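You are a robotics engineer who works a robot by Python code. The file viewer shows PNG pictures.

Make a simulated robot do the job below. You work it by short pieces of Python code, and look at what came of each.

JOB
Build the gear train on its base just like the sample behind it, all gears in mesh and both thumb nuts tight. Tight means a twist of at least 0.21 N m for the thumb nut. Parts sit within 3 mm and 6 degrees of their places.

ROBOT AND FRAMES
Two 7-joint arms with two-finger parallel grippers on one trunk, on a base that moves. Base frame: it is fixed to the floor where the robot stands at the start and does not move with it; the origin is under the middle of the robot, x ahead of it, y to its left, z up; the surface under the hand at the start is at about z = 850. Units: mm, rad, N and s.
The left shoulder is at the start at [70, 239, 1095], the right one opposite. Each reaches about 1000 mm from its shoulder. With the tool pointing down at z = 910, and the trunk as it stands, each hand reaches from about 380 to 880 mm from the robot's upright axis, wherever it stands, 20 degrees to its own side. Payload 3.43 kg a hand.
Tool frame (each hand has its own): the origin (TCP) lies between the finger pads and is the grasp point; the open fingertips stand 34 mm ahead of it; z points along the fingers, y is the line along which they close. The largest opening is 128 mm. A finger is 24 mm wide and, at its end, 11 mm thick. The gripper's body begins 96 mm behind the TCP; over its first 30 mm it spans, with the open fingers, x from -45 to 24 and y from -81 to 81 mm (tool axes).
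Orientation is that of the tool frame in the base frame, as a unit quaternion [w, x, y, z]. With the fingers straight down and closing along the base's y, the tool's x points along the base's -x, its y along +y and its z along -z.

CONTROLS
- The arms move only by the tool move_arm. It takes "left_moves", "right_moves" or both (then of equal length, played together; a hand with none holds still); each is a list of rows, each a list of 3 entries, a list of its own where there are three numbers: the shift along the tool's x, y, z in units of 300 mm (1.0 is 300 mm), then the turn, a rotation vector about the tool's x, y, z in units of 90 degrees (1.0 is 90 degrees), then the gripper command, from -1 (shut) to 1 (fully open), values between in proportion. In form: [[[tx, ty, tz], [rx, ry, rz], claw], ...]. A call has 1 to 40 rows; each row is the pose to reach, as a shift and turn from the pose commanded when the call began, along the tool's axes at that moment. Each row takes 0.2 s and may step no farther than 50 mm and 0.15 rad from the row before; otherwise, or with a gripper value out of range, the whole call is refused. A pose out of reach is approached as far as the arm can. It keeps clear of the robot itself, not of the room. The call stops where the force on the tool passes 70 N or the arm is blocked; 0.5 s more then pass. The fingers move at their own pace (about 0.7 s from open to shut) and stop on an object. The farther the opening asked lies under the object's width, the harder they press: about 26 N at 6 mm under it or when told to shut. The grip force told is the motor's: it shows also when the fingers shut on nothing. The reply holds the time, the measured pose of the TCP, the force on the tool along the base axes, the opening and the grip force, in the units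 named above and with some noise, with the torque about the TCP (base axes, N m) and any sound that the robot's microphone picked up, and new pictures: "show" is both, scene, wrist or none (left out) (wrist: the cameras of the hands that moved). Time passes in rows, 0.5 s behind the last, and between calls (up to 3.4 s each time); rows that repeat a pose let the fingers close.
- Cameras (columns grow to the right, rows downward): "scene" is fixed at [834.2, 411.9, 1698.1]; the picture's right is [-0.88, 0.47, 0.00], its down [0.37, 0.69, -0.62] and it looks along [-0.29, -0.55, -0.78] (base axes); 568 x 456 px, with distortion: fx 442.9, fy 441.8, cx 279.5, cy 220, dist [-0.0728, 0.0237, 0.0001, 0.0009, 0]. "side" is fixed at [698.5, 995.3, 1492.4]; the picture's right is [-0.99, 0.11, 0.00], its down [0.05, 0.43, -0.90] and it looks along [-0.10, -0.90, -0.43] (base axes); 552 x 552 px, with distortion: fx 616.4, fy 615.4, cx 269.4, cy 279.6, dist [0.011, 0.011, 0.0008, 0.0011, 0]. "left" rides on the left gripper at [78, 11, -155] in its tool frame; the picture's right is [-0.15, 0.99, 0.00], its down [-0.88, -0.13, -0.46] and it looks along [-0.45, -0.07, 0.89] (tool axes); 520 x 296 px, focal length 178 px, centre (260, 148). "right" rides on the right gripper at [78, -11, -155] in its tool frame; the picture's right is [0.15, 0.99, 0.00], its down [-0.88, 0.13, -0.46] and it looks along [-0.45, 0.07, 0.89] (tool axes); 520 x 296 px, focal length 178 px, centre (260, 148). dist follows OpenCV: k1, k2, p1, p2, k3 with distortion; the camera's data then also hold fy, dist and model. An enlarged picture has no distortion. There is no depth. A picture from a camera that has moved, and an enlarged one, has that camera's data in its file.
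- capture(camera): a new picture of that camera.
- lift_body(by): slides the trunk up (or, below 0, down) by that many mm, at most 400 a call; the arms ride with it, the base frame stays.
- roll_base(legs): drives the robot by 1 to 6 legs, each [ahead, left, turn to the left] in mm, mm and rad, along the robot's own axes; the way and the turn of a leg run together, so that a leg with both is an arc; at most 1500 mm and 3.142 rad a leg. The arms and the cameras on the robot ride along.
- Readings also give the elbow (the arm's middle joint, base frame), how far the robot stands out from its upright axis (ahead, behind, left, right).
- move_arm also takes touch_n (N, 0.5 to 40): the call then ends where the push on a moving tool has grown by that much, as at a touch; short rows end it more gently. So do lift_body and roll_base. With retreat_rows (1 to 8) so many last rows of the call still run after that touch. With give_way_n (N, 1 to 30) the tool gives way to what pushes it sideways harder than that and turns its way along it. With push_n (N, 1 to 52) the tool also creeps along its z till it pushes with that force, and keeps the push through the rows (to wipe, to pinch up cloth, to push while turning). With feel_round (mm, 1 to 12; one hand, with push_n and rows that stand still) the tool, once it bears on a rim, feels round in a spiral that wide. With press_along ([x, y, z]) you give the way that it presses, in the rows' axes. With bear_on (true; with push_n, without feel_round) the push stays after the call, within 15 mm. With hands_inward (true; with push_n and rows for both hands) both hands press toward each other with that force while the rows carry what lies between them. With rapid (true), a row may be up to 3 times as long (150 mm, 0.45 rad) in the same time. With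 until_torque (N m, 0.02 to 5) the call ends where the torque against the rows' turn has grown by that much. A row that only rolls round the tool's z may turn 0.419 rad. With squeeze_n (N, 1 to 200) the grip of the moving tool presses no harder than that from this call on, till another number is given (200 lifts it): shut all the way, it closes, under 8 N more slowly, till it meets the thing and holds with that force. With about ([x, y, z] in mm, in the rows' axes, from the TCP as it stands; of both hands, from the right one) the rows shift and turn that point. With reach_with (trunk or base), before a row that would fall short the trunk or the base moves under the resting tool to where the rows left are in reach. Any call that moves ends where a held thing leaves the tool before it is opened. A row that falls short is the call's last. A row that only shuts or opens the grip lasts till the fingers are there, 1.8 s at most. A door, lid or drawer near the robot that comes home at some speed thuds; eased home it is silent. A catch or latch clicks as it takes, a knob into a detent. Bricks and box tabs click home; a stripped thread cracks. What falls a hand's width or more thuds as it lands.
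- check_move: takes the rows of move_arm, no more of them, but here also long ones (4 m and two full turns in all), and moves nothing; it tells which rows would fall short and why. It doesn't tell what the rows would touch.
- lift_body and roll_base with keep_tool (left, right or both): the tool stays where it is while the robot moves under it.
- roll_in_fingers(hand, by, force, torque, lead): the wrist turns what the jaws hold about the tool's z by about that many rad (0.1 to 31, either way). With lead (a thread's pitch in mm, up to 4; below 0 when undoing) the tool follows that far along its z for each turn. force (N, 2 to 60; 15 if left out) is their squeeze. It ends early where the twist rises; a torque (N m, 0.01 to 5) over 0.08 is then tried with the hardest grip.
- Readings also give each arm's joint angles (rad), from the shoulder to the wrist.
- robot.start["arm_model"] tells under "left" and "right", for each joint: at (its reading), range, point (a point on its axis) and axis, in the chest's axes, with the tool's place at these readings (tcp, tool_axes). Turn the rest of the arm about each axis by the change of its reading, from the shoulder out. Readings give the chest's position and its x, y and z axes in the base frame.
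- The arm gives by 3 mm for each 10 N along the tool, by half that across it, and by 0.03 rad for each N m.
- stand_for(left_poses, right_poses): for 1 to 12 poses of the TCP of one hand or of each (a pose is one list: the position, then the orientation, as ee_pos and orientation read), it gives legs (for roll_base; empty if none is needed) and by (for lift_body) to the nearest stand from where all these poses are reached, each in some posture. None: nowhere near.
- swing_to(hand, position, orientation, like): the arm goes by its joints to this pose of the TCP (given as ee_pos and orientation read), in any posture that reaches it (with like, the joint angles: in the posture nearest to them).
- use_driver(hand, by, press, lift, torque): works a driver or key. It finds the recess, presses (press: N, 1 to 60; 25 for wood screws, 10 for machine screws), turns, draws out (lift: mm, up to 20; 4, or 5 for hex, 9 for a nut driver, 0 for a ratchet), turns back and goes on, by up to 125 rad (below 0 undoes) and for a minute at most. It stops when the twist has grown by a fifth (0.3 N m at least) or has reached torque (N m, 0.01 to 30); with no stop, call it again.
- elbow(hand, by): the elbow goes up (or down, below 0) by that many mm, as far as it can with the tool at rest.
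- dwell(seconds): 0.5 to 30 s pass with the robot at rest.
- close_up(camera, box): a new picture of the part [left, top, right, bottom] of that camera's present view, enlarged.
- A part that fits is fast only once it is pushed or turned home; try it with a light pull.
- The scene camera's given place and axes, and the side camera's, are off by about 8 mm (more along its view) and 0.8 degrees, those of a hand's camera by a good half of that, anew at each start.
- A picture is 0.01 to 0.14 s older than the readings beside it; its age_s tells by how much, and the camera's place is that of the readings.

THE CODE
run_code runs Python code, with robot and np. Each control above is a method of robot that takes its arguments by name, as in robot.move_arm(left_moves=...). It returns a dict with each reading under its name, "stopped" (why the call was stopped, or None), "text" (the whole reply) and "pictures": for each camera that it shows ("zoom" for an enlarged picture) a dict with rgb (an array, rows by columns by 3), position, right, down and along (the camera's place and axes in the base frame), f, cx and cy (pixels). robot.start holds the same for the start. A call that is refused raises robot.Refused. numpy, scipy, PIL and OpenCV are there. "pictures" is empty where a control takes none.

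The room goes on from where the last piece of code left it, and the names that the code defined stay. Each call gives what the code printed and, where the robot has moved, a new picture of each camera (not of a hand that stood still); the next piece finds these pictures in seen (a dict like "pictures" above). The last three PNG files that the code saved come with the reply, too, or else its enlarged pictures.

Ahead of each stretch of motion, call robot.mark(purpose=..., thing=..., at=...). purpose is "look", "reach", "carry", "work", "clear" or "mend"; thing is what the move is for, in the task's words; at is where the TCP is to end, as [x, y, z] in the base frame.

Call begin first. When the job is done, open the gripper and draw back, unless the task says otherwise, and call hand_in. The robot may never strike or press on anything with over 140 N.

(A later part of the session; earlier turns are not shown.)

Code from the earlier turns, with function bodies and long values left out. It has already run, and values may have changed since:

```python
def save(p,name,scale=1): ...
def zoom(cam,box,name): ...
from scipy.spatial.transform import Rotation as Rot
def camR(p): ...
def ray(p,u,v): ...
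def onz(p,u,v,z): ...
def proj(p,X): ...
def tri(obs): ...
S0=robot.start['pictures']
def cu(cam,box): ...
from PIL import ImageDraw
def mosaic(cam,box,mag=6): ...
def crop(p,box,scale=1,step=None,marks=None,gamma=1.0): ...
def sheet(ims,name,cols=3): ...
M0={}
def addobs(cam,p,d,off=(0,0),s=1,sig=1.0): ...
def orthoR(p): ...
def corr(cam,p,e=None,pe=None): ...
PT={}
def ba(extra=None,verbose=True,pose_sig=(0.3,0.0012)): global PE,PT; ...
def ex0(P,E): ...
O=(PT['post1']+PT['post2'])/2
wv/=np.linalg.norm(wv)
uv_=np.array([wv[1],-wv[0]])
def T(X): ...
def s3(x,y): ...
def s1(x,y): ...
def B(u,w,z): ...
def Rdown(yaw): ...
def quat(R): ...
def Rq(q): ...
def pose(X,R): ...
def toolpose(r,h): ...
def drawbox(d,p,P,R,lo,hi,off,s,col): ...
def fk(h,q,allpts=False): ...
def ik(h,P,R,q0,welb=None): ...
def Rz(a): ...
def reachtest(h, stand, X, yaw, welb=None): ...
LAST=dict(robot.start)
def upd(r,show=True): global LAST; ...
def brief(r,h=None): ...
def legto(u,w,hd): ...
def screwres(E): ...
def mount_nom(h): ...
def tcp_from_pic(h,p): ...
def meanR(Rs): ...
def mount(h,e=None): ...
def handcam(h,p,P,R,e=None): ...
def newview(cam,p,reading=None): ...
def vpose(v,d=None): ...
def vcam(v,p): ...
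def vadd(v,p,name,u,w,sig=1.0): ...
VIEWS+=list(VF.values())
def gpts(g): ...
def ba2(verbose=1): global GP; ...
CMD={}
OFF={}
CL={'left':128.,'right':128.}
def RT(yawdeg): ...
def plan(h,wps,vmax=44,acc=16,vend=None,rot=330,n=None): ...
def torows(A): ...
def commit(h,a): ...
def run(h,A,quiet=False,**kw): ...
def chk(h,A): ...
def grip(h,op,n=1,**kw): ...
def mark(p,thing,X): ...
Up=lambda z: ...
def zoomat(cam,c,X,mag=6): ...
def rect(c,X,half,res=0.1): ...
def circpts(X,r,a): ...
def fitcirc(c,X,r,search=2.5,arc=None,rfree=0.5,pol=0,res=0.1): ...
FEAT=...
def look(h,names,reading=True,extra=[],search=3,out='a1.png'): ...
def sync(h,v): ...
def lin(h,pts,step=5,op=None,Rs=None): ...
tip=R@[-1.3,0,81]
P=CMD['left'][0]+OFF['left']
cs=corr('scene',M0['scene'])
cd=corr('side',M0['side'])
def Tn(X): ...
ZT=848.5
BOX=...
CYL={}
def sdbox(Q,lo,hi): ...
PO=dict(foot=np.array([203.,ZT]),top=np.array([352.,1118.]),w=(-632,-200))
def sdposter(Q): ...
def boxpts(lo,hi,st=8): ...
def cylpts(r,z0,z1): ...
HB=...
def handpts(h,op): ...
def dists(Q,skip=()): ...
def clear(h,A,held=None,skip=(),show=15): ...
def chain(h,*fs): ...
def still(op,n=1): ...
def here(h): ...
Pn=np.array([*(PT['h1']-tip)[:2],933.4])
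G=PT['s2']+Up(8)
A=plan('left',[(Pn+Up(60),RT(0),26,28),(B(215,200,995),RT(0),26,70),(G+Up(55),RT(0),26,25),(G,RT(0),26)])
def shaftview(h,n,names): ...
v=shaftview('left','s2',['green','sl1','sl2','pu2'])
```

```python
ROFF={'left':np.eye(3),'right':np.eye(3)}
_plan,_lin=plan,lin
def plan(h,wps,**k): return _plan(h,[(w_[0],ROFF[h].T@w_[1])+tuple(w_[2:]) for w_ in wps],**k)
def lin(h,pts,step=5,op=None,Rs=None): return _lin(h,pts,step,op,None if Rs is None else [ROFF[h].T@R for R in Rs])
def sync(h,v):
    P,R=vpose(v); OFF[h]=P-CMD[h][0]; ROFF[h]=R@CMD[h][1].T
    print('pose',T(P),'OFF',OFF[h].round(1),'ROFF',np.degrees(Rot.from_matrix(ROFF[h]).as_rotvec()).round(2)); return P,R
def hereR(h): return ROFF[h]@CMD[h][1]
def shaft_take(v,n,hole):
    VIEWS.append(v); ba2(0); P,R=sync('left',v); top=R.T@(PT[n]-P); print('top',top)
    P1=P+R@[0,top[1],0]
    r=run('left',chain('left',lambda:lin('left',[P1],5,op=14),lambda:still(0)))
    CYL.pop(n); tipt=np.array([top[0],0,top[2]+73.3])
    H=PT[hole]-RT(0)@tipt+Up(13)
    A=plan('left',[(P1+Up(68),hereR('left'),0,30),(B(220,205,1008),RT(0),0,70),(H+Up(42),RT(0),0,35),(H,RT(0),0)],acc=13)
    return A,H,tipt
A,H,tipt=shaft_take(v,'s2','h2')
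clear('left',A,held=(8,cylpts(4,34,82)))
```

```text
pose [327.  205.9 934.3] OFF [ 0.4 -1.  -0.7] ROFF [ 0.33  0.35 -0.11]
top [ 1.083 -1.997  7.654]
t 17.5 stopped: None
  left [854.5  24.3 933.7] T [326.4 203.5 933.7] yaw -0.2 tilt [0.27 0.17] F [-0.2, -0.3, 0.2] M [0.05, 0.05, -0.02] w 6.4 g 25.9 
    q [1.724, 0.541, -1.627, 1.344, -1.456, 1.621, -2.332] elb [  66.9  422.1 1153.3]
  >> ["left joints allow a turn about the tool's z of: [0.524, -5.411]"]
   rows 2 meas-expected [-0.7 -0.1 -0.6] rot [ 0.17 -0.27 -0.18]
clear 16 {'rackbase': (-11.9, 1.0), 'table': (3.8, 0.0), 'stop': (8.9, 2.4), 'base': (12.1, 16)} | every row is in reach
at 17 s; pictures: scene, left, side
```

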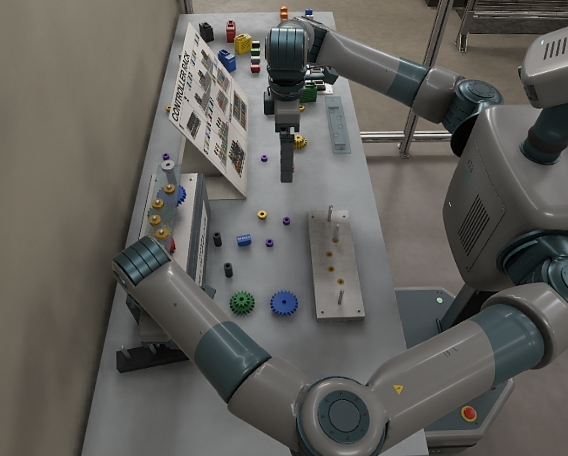

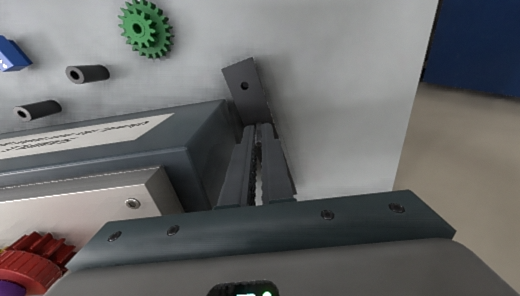

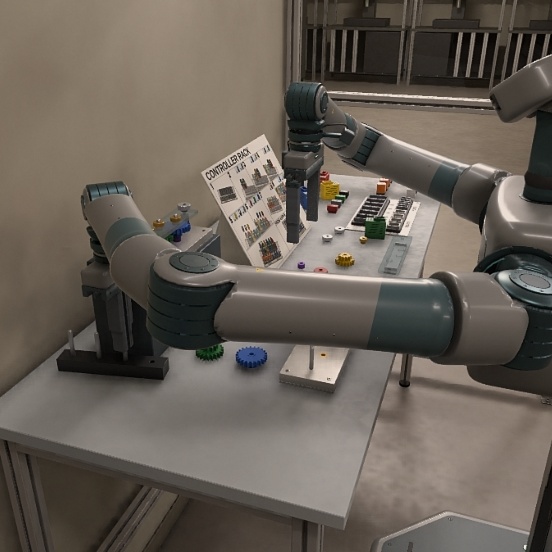

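```python
RB={'left':Rot.from_rotvec(np.radians([0.25,0.1,-0.12])).as_matrix(),'right':np.eye(3)}
ROFF['left']=RB['left']
def shaft_carry(P1,H,name):
    A=plan('left',[(P1+Up(68),RT(0),0,30),(B(220,205,1008),RT(0),0,70),(H+Up(42),RT(0),0,35),(H,RT(0),0)],acc=13)
    clear('left',A,held=(8,cylpts(4,34,82)),skip=('rackbase','table'))
    mark('carry',name,H); return run('left',A)
def tipview(hole,names,tipt):
    v=look('left',names); VIEWS.append(v); ba2(0); P,R=vpose(v)
    z=zoomat('left',vcam(v,v['p0']),PT[hole]); c=vcam(v,z)
    zs=zoomat('side',corr('side',S0['side']),PT[hole]+Up(25)); cz=corr('side',zs)
    a=np.linspace(0,6.28,12,endpoint=False)
    pts=np.vstack([PT[hole],circpts(P+R@tipt,2.9,a)])
    sheet([crop(z,[160,80,360,280],3,20,marks=proj(c,pts),gamma=0.7),crop(zs,[176,196,376,396],3,20,marks=proj(cz,pts),gamma=0.7)],'a2.png',2)
    print('tip-hole',T(P+R@tipt)-T(PT[hole])); return v
r=shaft_carry(here('left'),H,'shaft 2 to base hole 2')
v=tipview('h2',['h3','h4','scrB','scrC','scrD','post2','blue'],tipt)
```

```text
clear 16 {'stop': (8.9, 1.0), 'base': (12.1, 16)} | every row is in reach
t 21.1 stopped: None
  left [475.6 -35.7 964.6] T [ 10.5 -14.3 964.6] yaw -0.2 tilt [ 0.17 -0.27] F [0.0, 0.2, -1.0] M [0.0, -0.01, 0.01] w 6.4 g 26.1 
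    q [1.892, 0.271, -1.573, 2.18, -1.276, 1.463, -1.239] elb [  85.   310.9 1228.3]
  >> ["left joints allow a turn about the tool's z of: [1.745, -5.411]"]
   rows 16 meas-expected [-0.8 -0.7  2.2] rot [-0.02 -0.07 -0.3 ]
diff (array([0.605, 1.424, 1.132]), array([0.003, 0.002, 0.001]))
  h3 [0.6 0.9] 7.93 7.8
  h4 [0.5 1.1] 7.97 7.4
  scrB [0.3 0.2] 2.06 16.2
  scrC [0.9 1.5] 2.1 9.2
  scrD [0.4 1.4] 2.1 8.2
  post2 [0.6 1.4] 2.96 6.9
  blue [1.2 1.4] 4.27 7.2
tip-hole [-0.5 -1.2 14.8]
at 21 s; pictures: scene, left, side, a1.png, a2.png
```

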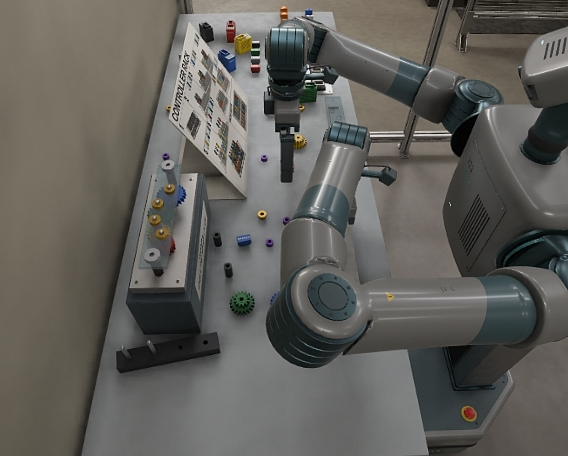

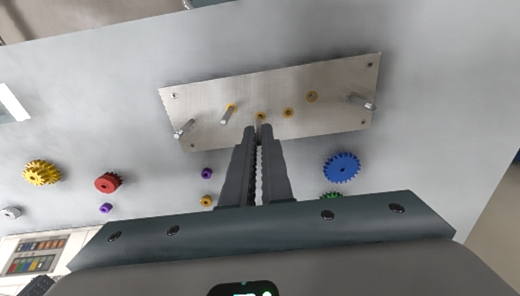

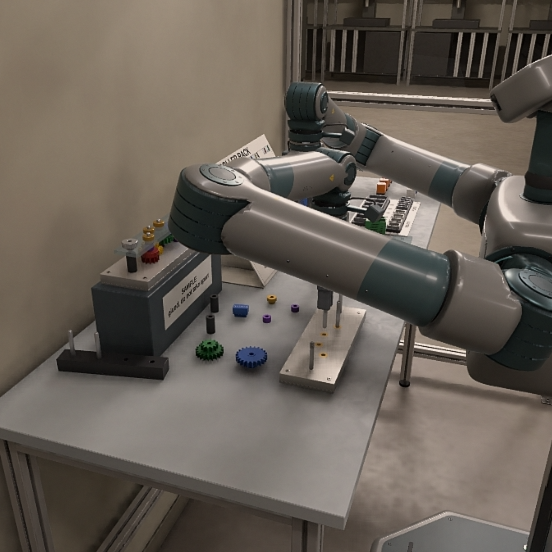

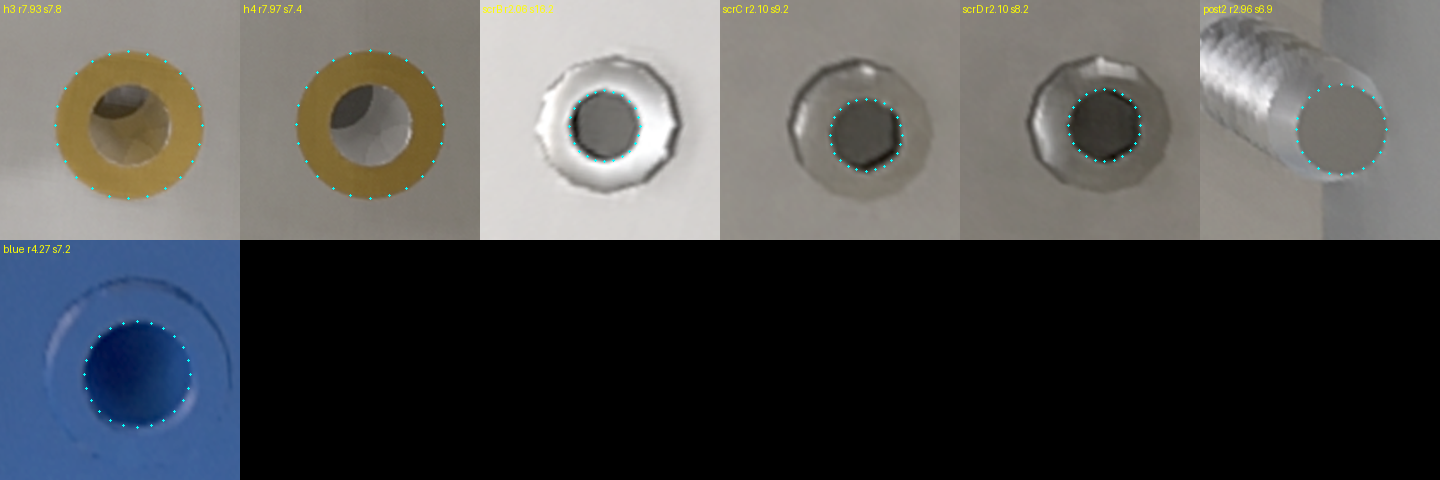

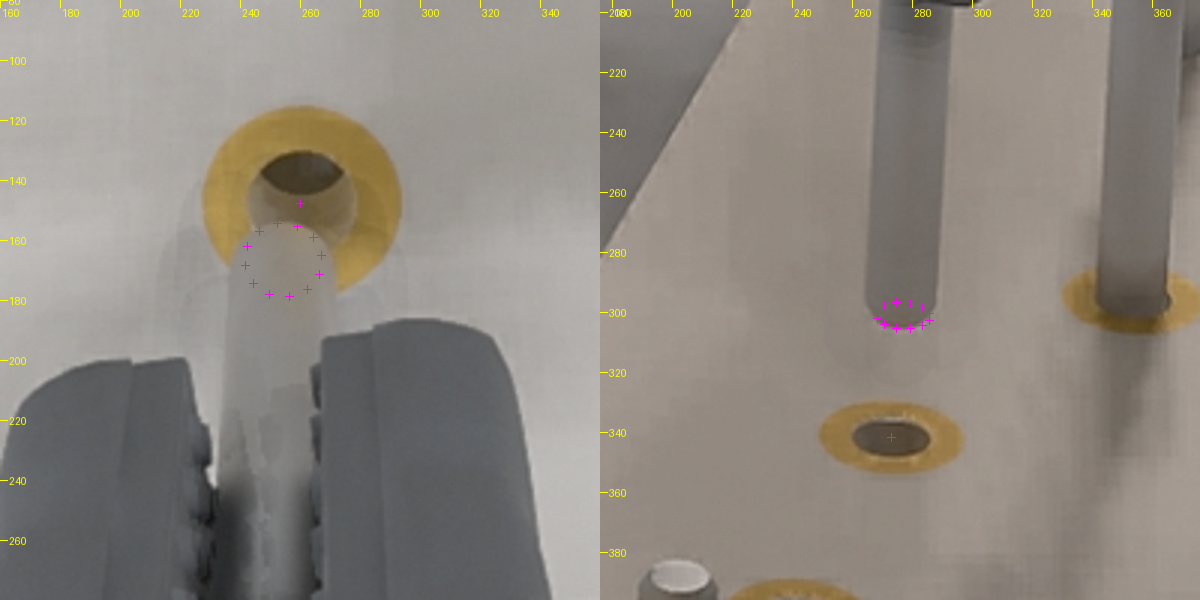

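```python
def shaft_insert(v,hole,tipt,k):
    P,R=sync('left',v); X=PT[hole]-R@tipt
    mark('carry','shaft %d into base hole %d'%(k,k),X-Up(16))
    r=run('left',lin('left',[X+Up(7),X-Up(20)]),touch_n=12)
    d=X[2]-r['left_ee_pos'][2]; print('depth',d)
    if d<14.5: return False
    Pn=np.array([X[0],X[1],r['left_ee_pos'][2]])
    if r['stopped']: CMD['left']=(np.array(r['left_ee_pos'])-OFF['left']-Up(0.4*r['left_contact_force'][2]),CMD['left'][1])
    mark('clear','shaft %d'%k,Pn)
    r=run('left',chain('left',lambda:lin('left',[Pn],10),lambda:still(26)))
    PT['S%d'%k]=PT[hole]+Up(57.7); CYL['S%d'%k]=4; OFF['left']=np.array(r['left_ee_pos'])-CMD['left'][0]; ROFF['left']=RB['left']
    return True
def shaft_reach(n,k):
    G=PT[n]+Up(8); Pn=here('left')
    A=plan('left',[(Pn+Up(60),RT(0),26,28),(B(225,205,995),RT(0),26,70),(G+Up(55),RT(0),26,25),(G,RT(0),26)])
    clear('left',A); mark('reach','shaft %d in the rack'%k,G); return run('left',A)
if shaft_insert(v,'h2',tipt,2):
    r=shaft_reach('s3',3)
    FEAT.update(SD=(2.05,1),SC=(2.05,1))
    v=shaftview('left','s3',['sl1','sl2','SD','SC'])
```

```text
pose [ 10.4 -14.  964.4] OFF [-0.4 -1.4  1.2] ROFF [-0.    0.03 -0.27]
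t 23.1 stopped: None
  left [475.7 -35.1 935.1] T [ 10.4 -13.7 935.1] yaw -0.2 tilt [ 0.28 -0.3 ] F [0.5, 0.9, 10.5] M [0.06, -0.06, 0.03] w 6.4 g 25.6 
    q [1.843, 0.267, -1.613, 2.201, -1.347, 1.442, -1.216] elb [  93.   311.8 1207.8]
  >> ["left joints allow a turn about the tool's z of: [1.745, -5.411]"]
   rows 8 meas-expected [-0.7 -0.6  5.6] rot [-0.05 -0.19 -0.3 ]
depth 14.436543993898681
at 23 s; pictures: scene, left, side
```

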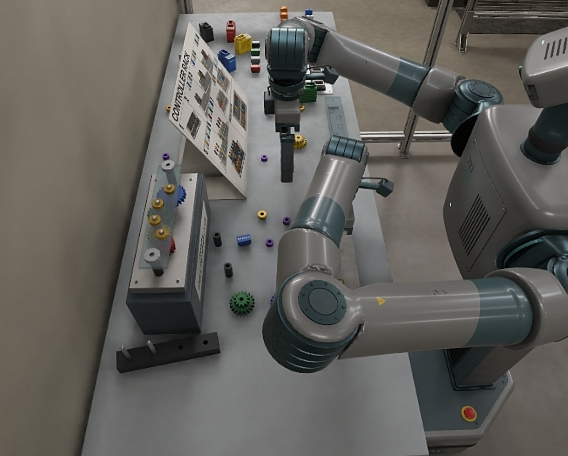

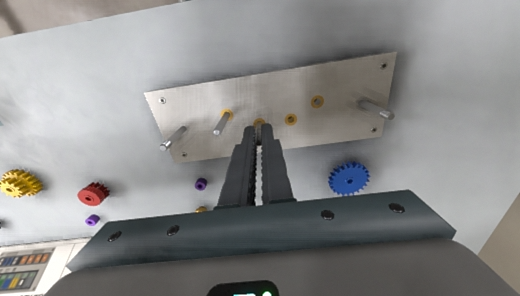

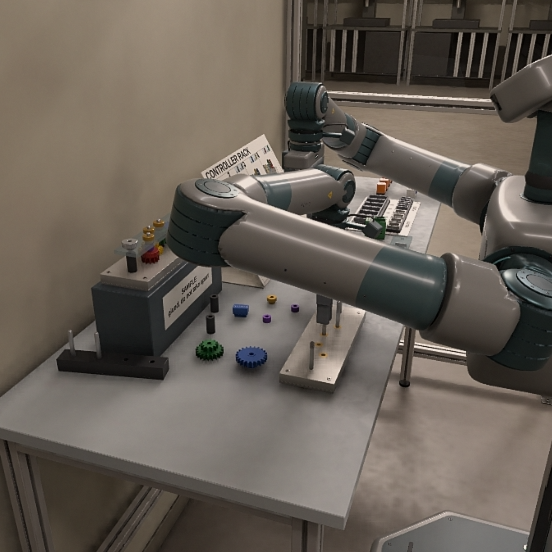

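```python
v=look('left',['h3','h4','scrB','scrC','scrD','post2','blue','pu1']); VIEWS.append(v); ba2(1); P,R=vpose(v); print(T(P),'tip',T(P+R@tipt),T(PT['h2']))
```

```text
diff (array([ 0.444,  0.831, -1.625]), array([0.002, 0.002, 0.002]))
  h3 [0.1 0. ] 7.93 8.8
  h4 [0.1 0. ] 7.93 7.8
  scrB [-0.1 -0.2] 2.06 16.4
  scrC [0.3 0.1] 2.06 9.4
  scrD [0.1 0.1] 2.1 8.2
  post2 [0.1 0.1] 2.96 6.7
  blue [0.3 0.1] 4.27 7.3
  pu1 [ 0.3 -0.4] 4.39 7.8
cost 195.0 GP [  23.63   52.73   28.92 -105.03   11.63   64.34   33.26]
scene [ -0.92  -2.58 -12.55] [-0.02 -0.37 -0.61] sd [1.08 0.92 1.02] [0.04 0.06 0.05]
side [-1.7   4.16 -3.24] [-0.06  0.21 -0.03] sd [0.93 1.16 1.01] [0.04 0.04 0.05]
left [ 0.97 -1.19  3.93] [-0.18  0.01 -0.17] sd [0.11 0.38 0.95] [0.06 0.03 0.03]
right [-0.2  -0.93  6.63] [ 0.26  0.13 -0.06] sd [0.11 0.38 0.94] [0.07 0.03 0.03]
  left 8 rms 0.15 [] [ 0.06  0.07 -0.19] [0.  0.4 0.3]
[ 10.4 -13.1 934.1] tip [  9.8 -13.3 853.1] [  9.9 -13.1 868.7]
at 23 s; pictures: a1.png
```

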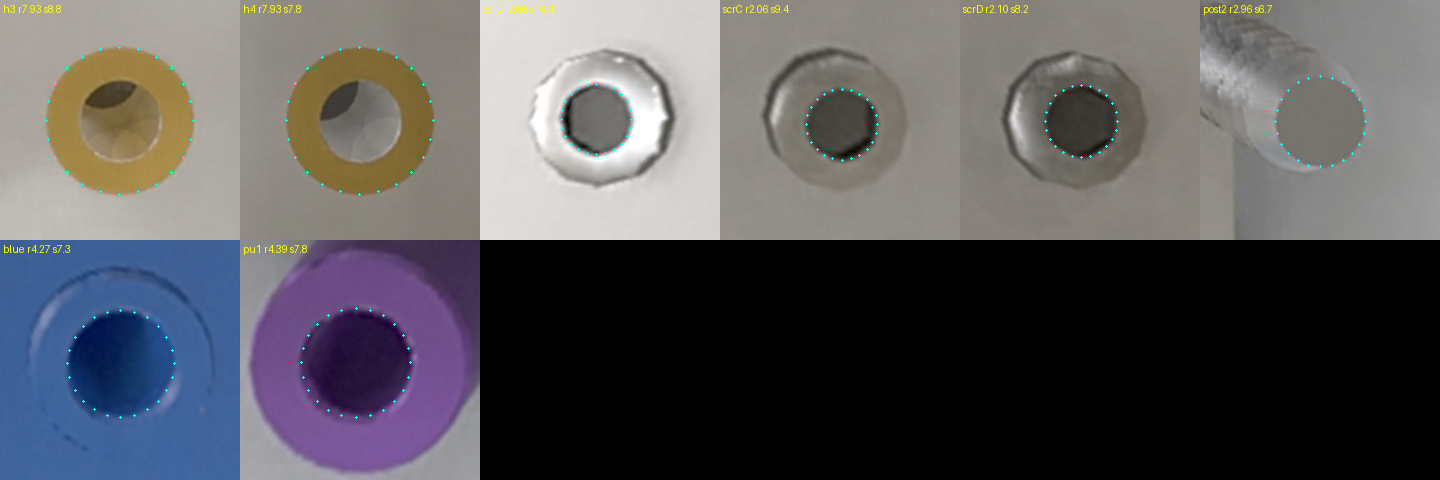

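```python
def shaft_release(Pn,hole,k):
    mark('clear','shaft %d'%k,Pn)
    r=run('left',chain('left',lambda:lin('left',[Pn],10),lambda:still(26)))
    PT['S%d'%k]=PT[hole]+Up(57.7); CYL['S%d'%k]=4; ROFF['left']=RB['left']; OFF['left']=np.array([0.3,-0.8,0.3])
def shaft_insert(v,hole,tipt,k):
    P,R=sync('left',v); X=PT[hole]-R@tipt
    mark('carry','shaft %d into base hole %d'%(k,k),X-Up(16))
    r=run('left',lin('left',[X+Up(7),X-Up(20)]),touch_n=14)
    d=X[2]-r['left_ee_pos'][2]; print('depth',d)
    if d<13.8: return False
    if r['stopped']: CMD['left']=(np.array(r['left_ee_pos'])-OFF['left']-Up(0.4*r['left_contact_force'][2]),CMD['left'][1])
    shaft_release(X-Up(15.6),hole,k); return True
shaft_release(P,'h2',2)
r=shaft_reach('s3',3)
FEAT.update(SD=(2.05,1),SC=(2.05,1))
v=shaftview('left','s3',['sl1','sl2','SD','SC'])
```

```text
t 23.8 stopped: None
  left [474.9 -34.3 934.1] T [  9.3 -13.3 934.1] yaw -0.2 tilt [ 0.2  -0.16] F [0.3, 0.0, 0.2] M [-0.01, 0.0, -0.01] w 25.5 g 0.1 
    q [1.845, 0.264, -1.611, 2.204, -1.346, 1.442, -1.211] elb [  89.3  312.4 1210.8]
  >> ["left joints allow a turn about the tool's z of: [1.745, -5.411]"]
   rows 2 meas-expected [-1.1  0.3  0. ] rot [ 0.09 -0.1  -0.3 ]
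clear 16 {'S2': (8.2, 1.4), 's3': (8.9, 16), 'S1': (13.0, 0.0)} | every row is in reach
t 27.4 stopped: None
  left [901.7   9.2 935.6] T [375.5 210.3 935.6] yaw -0.2 tilt [ 0.2  -0.16] F [0.5, 0.0, 0.0] M [0.01, -0.02, 0.0] w 25.5 g 0.0 
    q [1.71, 0.452, -1.627, 1.093, -1.466, 1.627, -2.494] elb [  82.   387.  1150.3]
  >> ["left joints allow a turn about the tool's z of: [0.349, -5.585]"]
   rows 16 meas-expected [-0.9 -3.2  1. ] rot [ 0.09 -0.1  -0.3 ]
diff (array([ 0.609,  0.54 , -0.013]), array([-0.001,  0.003,  0.002]))
sl1 outside
  sl2 [-0.1 -0.7] 4.71 10.7
  SD [-0.6 -0.9] 2.11 16.6
  SC [-0.9 -0.6] 1.87 1.4
  s3 [ 0.2 -1. ] 2.96 8.1
shaft top in tool [0.526 1.901 8.976]
at 27 s; pictures: scene, left, side, a1.png
```

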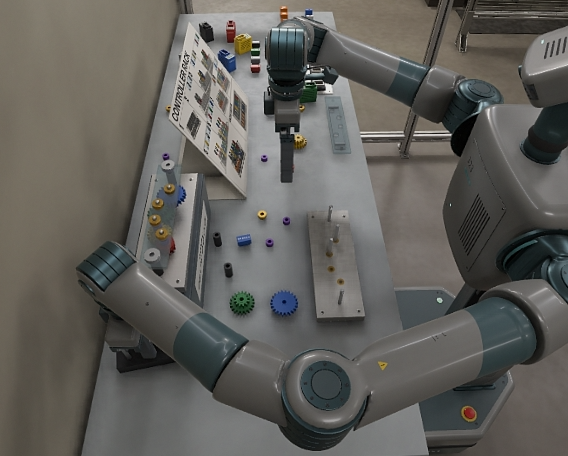

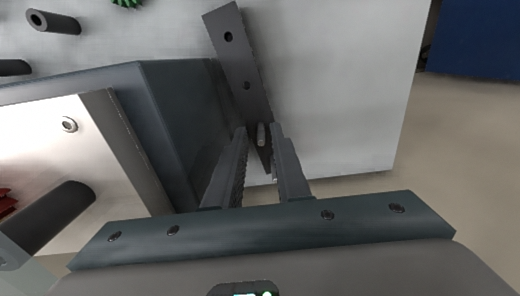

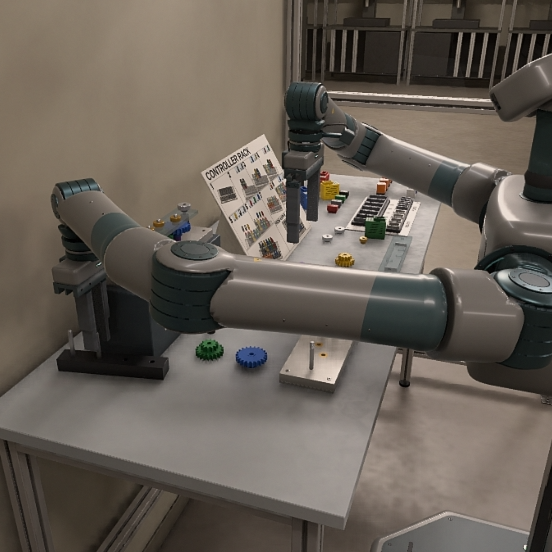

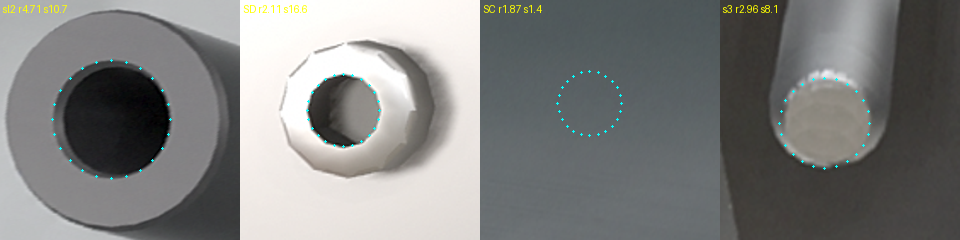

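```python
v['obs'].pop('SC')
_look=look
def look(h,names,reading=True,search=3,out='a1.png',smin=5):
    p0=robot.capture(camera=h)['pictures'][h]; v=newview(h,p0,LAST if reading else None); v['p0']=p0; ims=[]; v['z']={}; txt=[]
    for n in names:
        c=vcam(v,p0); u,w=proj(c,PT[n])[0]
        if not(3<u<517 and 3<w<293): txt.append(n+' outside'); continue
        z=zoomat(h,c,PT[n]); c=vcam(v,z); v['z'][n]=z
        Y,rr,s,im=fitcirc(c,PT[n],FEAT[n][0],search,pol=FEAT[n][1],rfree=0.3 if FEAT[n][0]!=4.65 else 0.5)
        if s>smin: vadd(v,z,n,*proj(c,Y)[0],0.8)
        ImageDraw.Draw(im).text((3,3),'%s r%.2f s%.1f'%(n,rr,s),fill=(255,255,0)); ims.append(im.resize((180,180))); txt.append('%s %s r%.2f s%.1f'%(n,(T(Y)-T(PT[n]))[:2].round(1),rr,s))
    print('; '.join(txt))
    if ims: sheet(ims,out,8)
    return v
A,H,tipt=shaft_take(v,'s3','h3')
CMD['left']=(CMD['left'][0],Rz(np.radians(-0.2))@CMD['left'][1]); RB['left']=Rot.from_rotvec(np.radians([0.15,0.0,0])).as_matrix(); ROFF['left']=RB['left']
r=shaft_carry(here('left'),H,'shaft 3 to base hole 3')
v=tipview('h3',['h4','scrB','scrC','scrD','post1','post2','blue','pu1'],tipt)
```

```text
pose [375.7 211.2 935.5] OFF [-0.  -3.2  1.2] ROFF [ 0.1   0.07 -0.24]
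top [0.768 1.966 8.676]
t 28.1 stopped: None
  left [901.7  12.7 937.2] T [374.  213.4 937.2] yaw -0.2 tilt [ 0.17 -0.27] F [0.7, 0.1, 0.0] M [-0.11, -0.02, -0.01] w 6.6 g 25.9 
    q [1.71, 0.457, -1.625, 1.096, -1.466, 1.625, -2.496] elb [  83.7  393.1 1148.6]
  >> ["left joints allow a turn about the tool's z of: [0.349, -5.585]"]
   rows 2 meas-expected [-1.5  1.   1.7] rot [-0.02 -0.07 -0.3 ]
clear 16 {'base': (13.5, 16)} | every row is in reach
t 31.9 stopped: None
  left [491.9   2.2 964.9] T [  8.9  27.  964.9] yaw -0.2 tilt [ 0.2  -0.16] F [0.0, -0.7, -0.1] M [0.03, -0.05, -0.01] w 6.6 g 26.0 
    q [1.897, 0.372, -1.573, 2.251, -1.267, 1.471, -1.269] elb [  75.   356.1 1225.9]
  >> ["left joints allow a turn about the tool's z of: [1.745, -5.236]"]
   rows 16 meas-expected [-1.6  0.8  1.1] rot [-0.01 -0.2  -0.18]
h4 [0.  0.8] r7.93 s8.0; scrB [0.1 0.5] r2.06 s15.7; scrC [0.1 0.9] r2.10 s10.1; scrD [-0.1  0.9] r2.10 s7.7; post1 [0.2 0.2] r2.96 s6.6; post2 [0.  0.8] r2.96 s5.5; blue [0.2 1.1] r4.27 s7.7; pu1 [0.3 0.9] r4.27 s7.9
tip-hole [-0.9 -0.6 14.5]
at 32 s; pictures: scene, left, side, a1.png, a2.png
```

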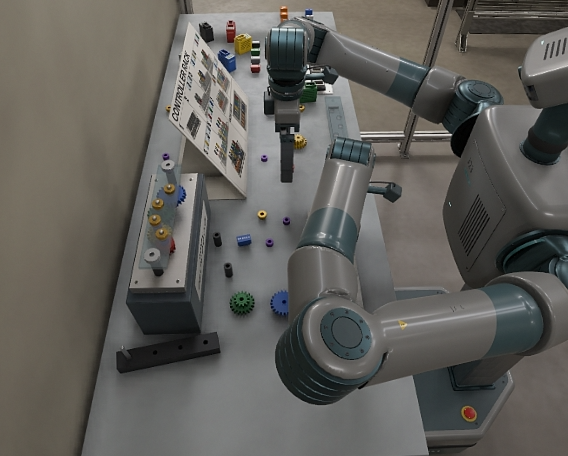

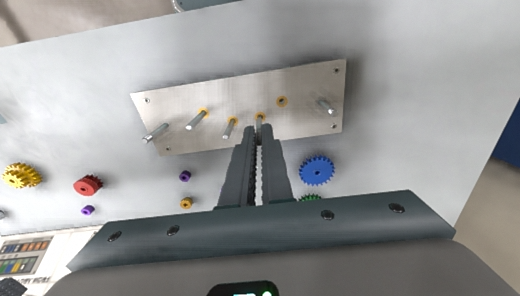

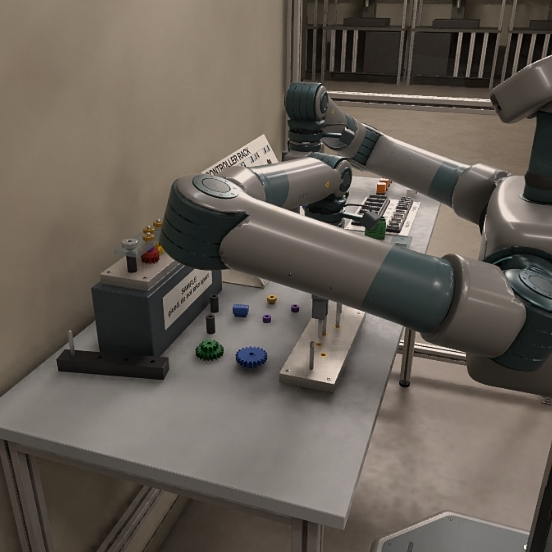

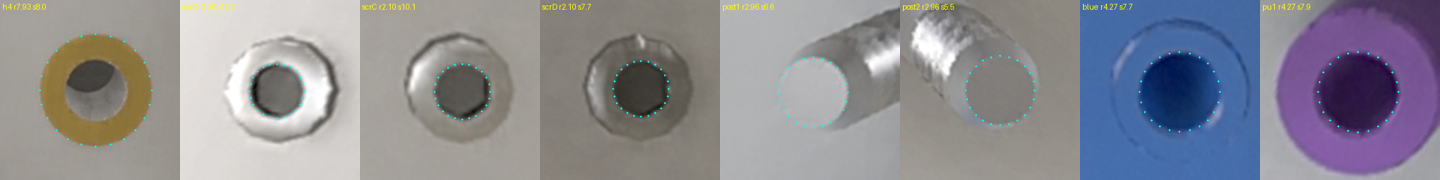

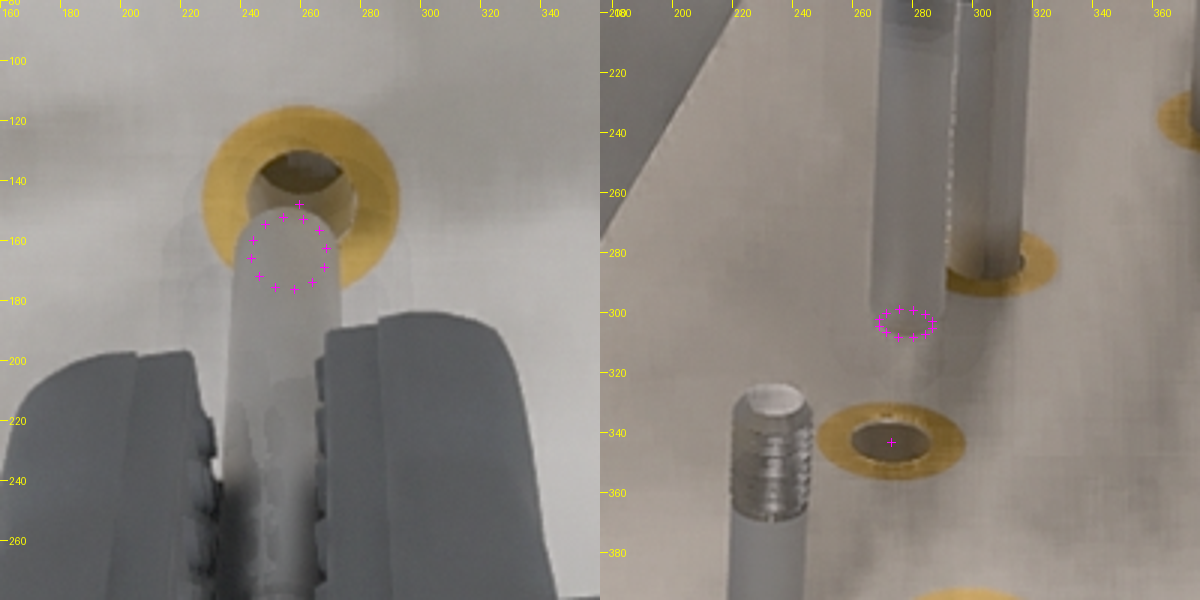

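```python
tipt[0]+=0.3
if shaft_insert(v,'h3',tipt,3):
    r=shaft_reach('s4',4)
    v=shaftview('left','s4',['SD','SC'])
```

```text
pose [  9.5  26.5 965.3] OFF [-1.2 -3.1  2.6] ROFF [-0.04 -0.14 -0.17]
t 34.3 stopped: stopped in row 8 (left hand): the force on the tool changed by as much as was asked; the commanded pose now lies on the row's line, as far along as the tool got
  left [493.6   1.9 936. ] T [ 10.5  27.4 936. ] yaw -0.2 tilt [ 0.17 -0.27] F [0.1, -0.8, 0.3] M [-0.04, 0.0, 0.02] w 6.6 g 26.5 
    q [1.854, 0.372, -1.618, 2.276, -1.34, 1.443, -1.25] elb [  77.5  357.1 1209.1]
  >> ["left joints allow a turn about the tool's z of: [1.745, -5.236]", "stopped in row 8 (left hand): the force on the tool changed by as much as was asked; the commanded pose now lies on the row's line, as far along as the tool got"]
   rows 8 meas-expected [ 0. -0.  0.] rot [-0.12 -0.17 -0.18]
depth 14.810542610389575
t 35.0 stopped: None
  left [493.3   1.7 935. ] T [ 10.4  27.1 935. ] yaw -0.2 tilt [ 0.06 -0.25] F [0.3, -0.1, 0.0] M [-0.04, -0.01, 0.0] w 25.4 g 0.0 
    q [1.852, 0.37, -1.618, 2.274, -1.342, 1.443, -1.25] elb [  82.4  357.  1207.6]
  >> ["left joints allow a turn about the tool's z of: [1.745, -5.236]"]
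   rows 2 meas-expected [-0.3  0.1 -0.2] rot [-0.1  -0.06 -0.18]
clear 17 {'S3': (6.2, 0.7), 's4': (8.9, 15.0)} | every row is in reach
t 39.1 stopped: None
  left [951.7  -0.2 938.3] T [424.6 223.4 938.3] yaw -0.2 tilt [ 0.06 -0.25] F [0.6, 0.5, 1.3] M [0.02, 0.0, 0.01] w 25.4 g 0.0 
    q [1.707, 0.312, -1.637, 0.726, -1.466, 1.642, -2.721] elb [  98.6  332.5 1147.8]
  >> ["left joints allow a turn about the tool's z of: [0.175, -5.76]"]
   rows 17 meas-expected [ 1.  -0.   3.1] rot [-0.1  -0.06 -0.18]
SD outside; SC [-0.4 -0.2] r2.15 s12.3; s4 [-0.5  1.1] r2.96 s7.1
shaft top in tool [ 1.676  0.722 10.814]
at 39 s; pictures: scene, left, side, a1.png
```

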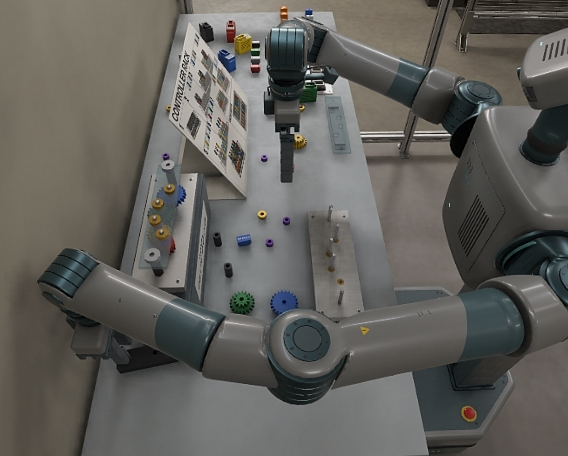

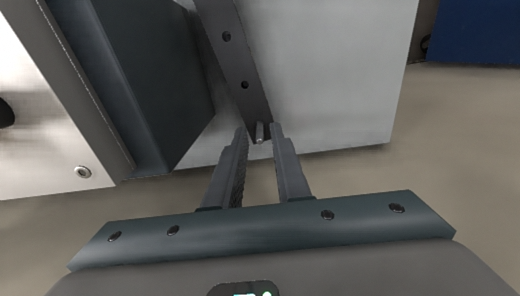

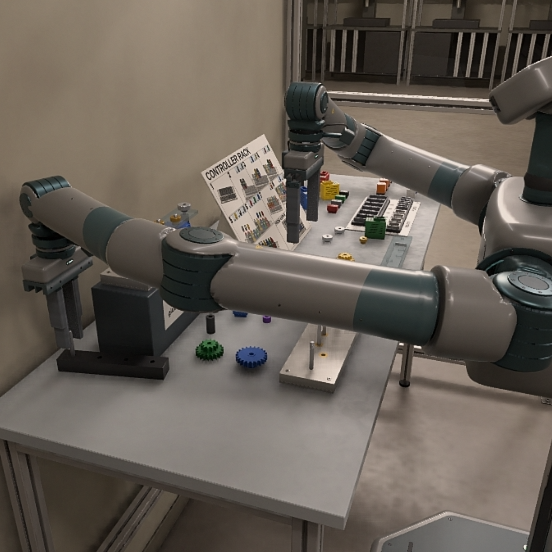

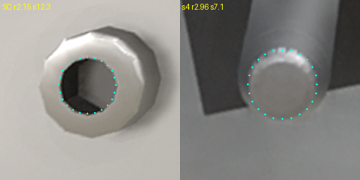

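```python
zw=cu('left',[380,30,467,80]); cw=vcam(v,zw); crop(zw,[0,0,520,296],2,50,gamma=0.6).save('a3.png')
zw2=cu('left',[100,130,410,210]); cw2=vcam(v,zw2)
print('table back edge',T(onz(vcam(v,v['p0']),388,143,ZT)),T(onz(vcam(v,v['p0']),175,171,ZT)))
A,H,tipt=shaft_take(v,'s4','h4')
ROFF['left']=RB['left']; OFF['left']=OFF['left']
r=shaft_carry(here('left'),H,'shaft 4 to base hole 4')
v=tipview('h4',['scrB','scrC','scrD','post1','post2','blue','pu1'],tipt)
```

```text
table back edge [490.  407.6 848.5] [492.5  73.2 848.5]
pose [425.4 222.8 937.6] OFF [ 1.7 -1.7  2.7] ROFF [-0.04 -0.01 -0.1 ]
top [ 2.049  0.679 10.002]
t 40.2 stopped: None
  left [951.4  -0.1 938.2] T [424.3 223.3 938.2] yaw -0.1 tilt [0. 0.] F [0.0, 0.7, 0.7] M [0.0, 0.01, -0.01] w 6.6 g 25.6 
    q [1.707, 0.311, -1.639, 0.723, -1.466, 1.646, -2.721] elb [  98.6  332.5 1147.8]
  >> ["left joints allow a turn about the tool's z of: [0.175, -5.76]"]
   rows 2 meas-expected [-1.   0.3  0.6] rot [ 0.15 -0.   -0.07]
clear 17 {'base': (14.7, 17.0)} | every row is in reach
t 45.1 stopped: None
  left [489.7  39.9 964.1] T [ -9.4  60.  964.1] yaw -0.1 tilt [-0.03 -0.11] F [0.3, -0.7, -0.1] M [0.02, 0.03, 0.01] w 6.6 g 25.2 
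    q [1.908, 0.45, -1.571, 2.347, -1.255, 1.463, -1.251] elb [  61.4  390.1 1226.6]
  >> ["left joints allow a turn about the tool's z of: [1.745, -5.236]"]
   rows 17 meas-expected [-3.4  1.4 -0.9] rot [ 0.04  0.03 -0.07]
scrB [0.4 0.9] r2.06 s15.4; scrC [0.3 0.6] r2.10 s10.3; scrD [0.3 0.5] r2.10 s8.3; post1 [0.4 0.6] r2.96 s6.6; post2 [0.6 0.5] r3.16 s5.0; blue [0.1 0.7] r4.23 s8.1; pu1 [0.2 1. ] r4.43 s7.9
tip-hole [-2.4 -0.8 11.6]
at 45 s; pictures: scene, left, side, a3.png, a1.png, a2.png
```

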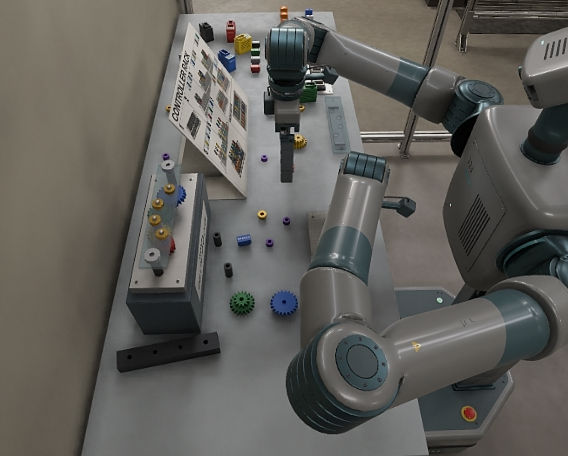

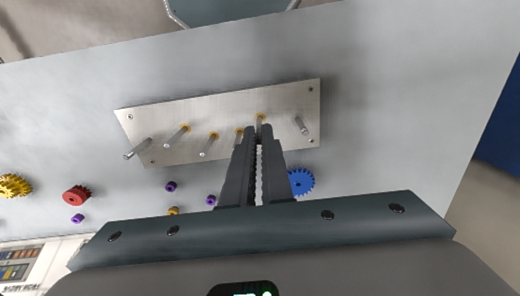

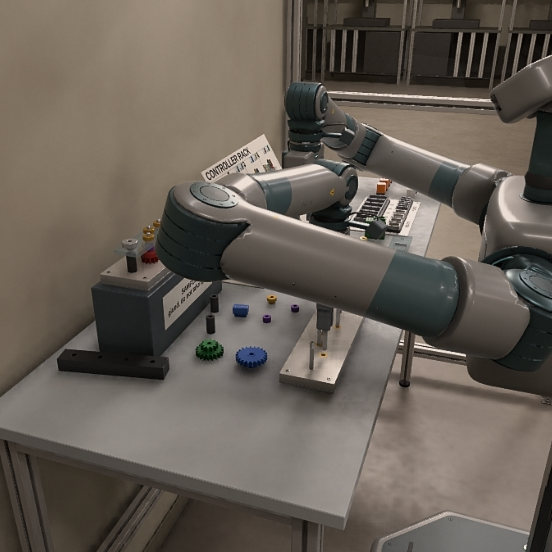

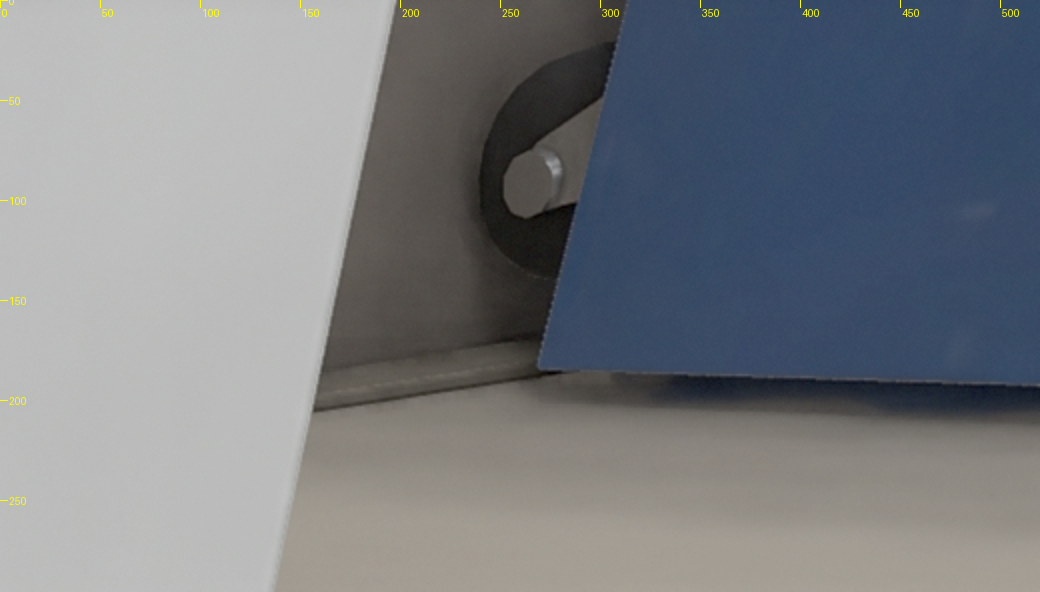

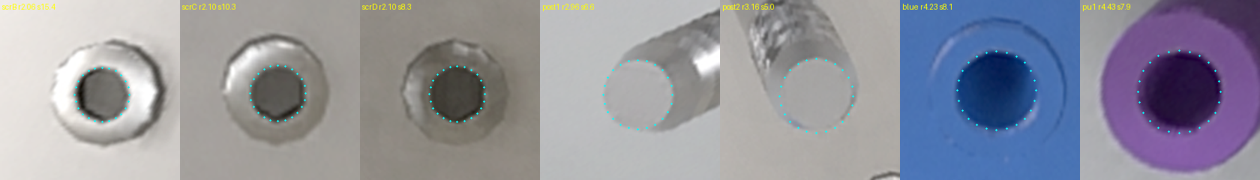

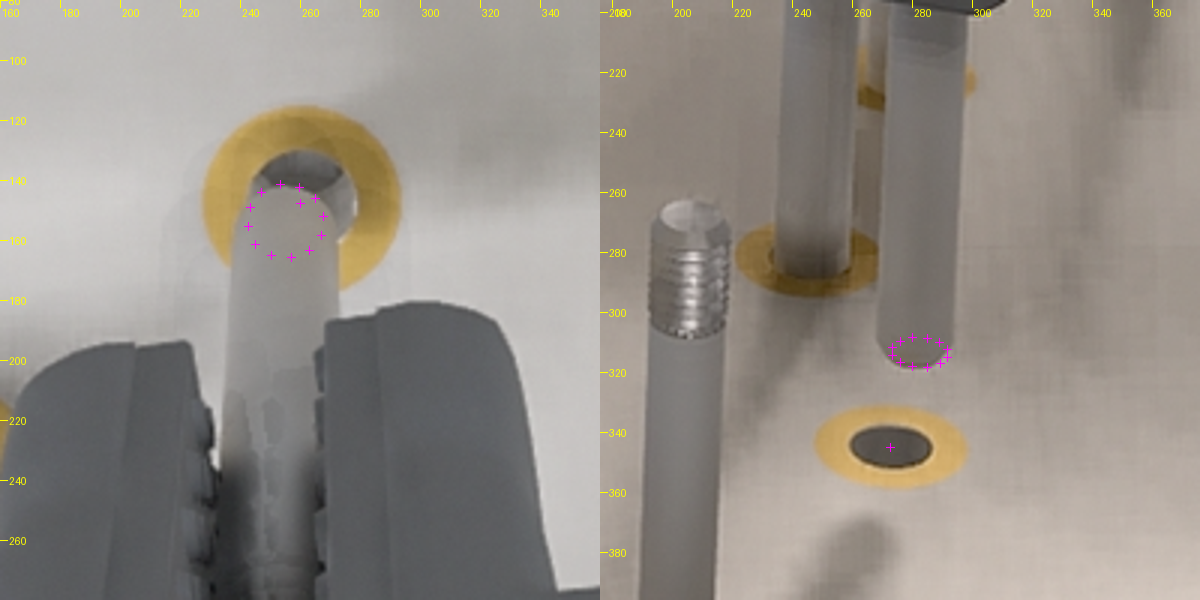

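```python
for px in[(160,187),(270,168),(157,206),(275,187)]: print(T(onz(cw,*px,0)),T(onz(cw,*px,80)))
tipt[0]-=0.5
ok=shaft_insert(v,'h4',tipt,4)
G=PT['sl2']+Up(34-15); Pn=here('left')
A=plan('left',[(Pn+Up(55),RT(0),26,25),(G+Up(70),RT(0),38,45),(G,RT(0),38)])
clear('left',A)
```

```text
[ 493.3 1024.6    0. ] [482.6 966.6  80. ]
[ 491.7 1120.9    0. ] [ 481.1 1055.9   80. ]
[ 509.6 1025.5    0. ] [497.7 967.4  80. ]
[ 508.9 1129.8    0. ] [ 497.  1064.1   80. ]
pose [ -8.1  59.8 963.6] OFF [-0.7 -1.   1.2] ROFF [-0.    0.06 -0.16]
t 47.1 stopped: None
  left [493.   37.4 937.7] T [ -5.3  59.2 937.7] yaw -0.2 tilt [0.03 0.11] F [-0.6, 4.0, 9.7] M [0.29, 0.01, 0.0] w 6.6 g 26.0 
    q [1.855, 0.442, -1.607, 2.356, -1.326, 1.454, -1.237] elb [  71.2  385.7 1208.9]
  >> ["left joints allow a turn about the tool's z of: [1.745, -5.061]"]
   rows 8 meas-expected [ 0.2 -1.5  5.7] rot [ 0.26 -0.03 -0.18]
depth 14.275969981206458
t 47.9 stopped: None
  left [491.6  36.4 938.5] T [ -6.2  57.7 938.5] yaw -0.1 tilt [-0.27 -0.17] F [0.5, 0.5, 1.1] M [0.0, 0.02, -0.01] w 25.9 g 0.1 
    q [1.855, 0.445, -1.602, 2.358, -1.325, 1.45, -1.239] elb [  70.   386.4 1203.6]
  >> ["left joints allow a turn about the tool's z of: [1.745, -5.061]"]
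   rows 2 meas-expected [-1.2 -2.5  2.1] rot [-0.02  0.27 -0.07]
clear 12 {'S3': (6.5, 0.0), 'S4': (8.3, 1.0), 'sl2': (9.9, 10.5)} | every row is in reach
at 48 s; pictures: scene, left, side
```

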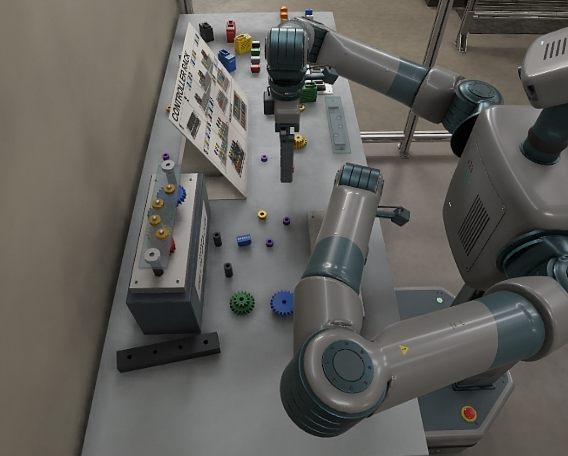

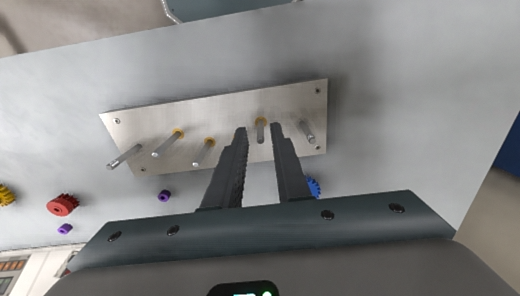

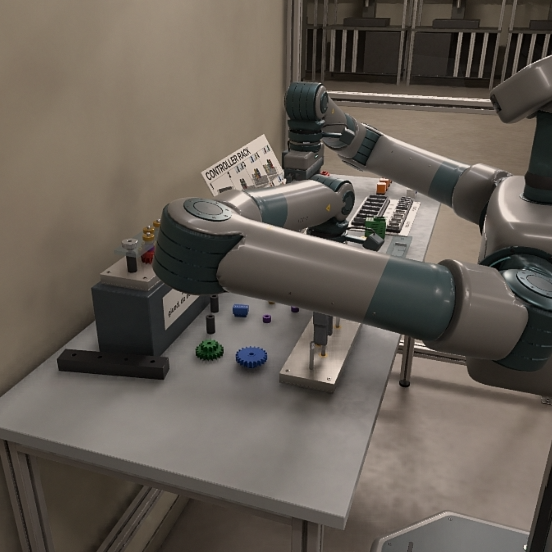

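```python
BOX['wall']=((499,-2000,0),(700,2000,2500))
FEAT.update({n:(2.9,0) for n in('S1','S2','S3','S4')})
v=look('left',['scrA','scrB','scrD','post1','post2','pu1','S1','S2','S4']); VIEWS.append(v); ba2(0); P,R=sync('left',v); ROFF['left']=RB['left']
for n,hn in(('S1','h1'),('S2','h2'),('S4','h4')):
    if n in v['obs']:
        c=vcam(v,v['z'][n]); u,w,_=v['obs'][n]; print(n,T(onz(c,u*c['f']+c['cx'],w*c['f']+c['cy'],PT[hn][2]+57.7))-T(PT[hn]))
G=PT['sl2']+Up(34-15); Pn=here('left')
A=plan('left',[(Pn+Up(55),RT(0),26,25),(G+Up(70),RT(0),38,45),(G,RT(0),38)])
clear('left',A); mark('reach','black sleeve',G); r=run('left',A)
v=look('left',['sl1','sl2','pu1','pu2','bu1','green','blue'],out='a2.png')
```

```text
scrA [ 0.6 -0.8] r2.06 s10.4; scrB [ 0.2 -0.6] r2.06 s15.8; scrD [0.1 0.1] r2.10 s8.1; post1 [ 0.5 -1. ] r3.00 s6.5; post2 [0.4 0.2] r3.04 s4.9; pu1 [ 0.8 -0.6] r4.51 s7.9; S1 [ 0.5 -0.5] r2.48 s8.6; S2 [ 0.4 -0.7] r2.60 s8.8; S4 [ 0.6 -0.3] r2.80 s7.2
pose [ -5.6  58.5 937.4] OFF [-1.  -3.1  2.2] ROFF [ 0.07  0.35 -0.15]
S1 [-0.3  0.  57.7]
S2 [-0.3 -0.4 57.7]
S4 [ 0.2 -0.1 57.7]
clear 12 {'S3': (4.2, 1.4), 'S4': (7.3, 0.0), 'sl2': (9.9, 10.5)} | every row is in reach
t 50.9 stopped: None
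  left [ 697.7 -100.8  904.7] T [239.   22.9 904.7] yaw 0.0 tilt [-0.25 -0.06] F [0.5, -0.3, 0.0] M [0.0, -0.02, 0.02] w 37.5 g 0.0 
    q [1.726, 0.316, -1.667, 1.566, -1.424, 1.52, -1.892] elb [  98.6  333.1 1156.7]
  >> ["left joints allow a turn about the tool's z of: [1.047, -5.236]"]
   rows 12 meas-expected [0.6 0.7 0.4] rot [0.09 0.25 0.04]
sl1 [0.1 0.3] r4.35 s7.9; sl2 [-3.2 -2.6] r4.23 s1.8; pu1 [0.5 0.3] r4.23 s9.1; pu2 [ 0.3 -0.1] r4.55 s9.9; bu1 [0.4 0. ] r4.59 s14.9; green [ 0.1 -0.4] r4.31 s8.3; blue outside
at 51 s; pictures: scene, left, side, a1.png, a2.png
```

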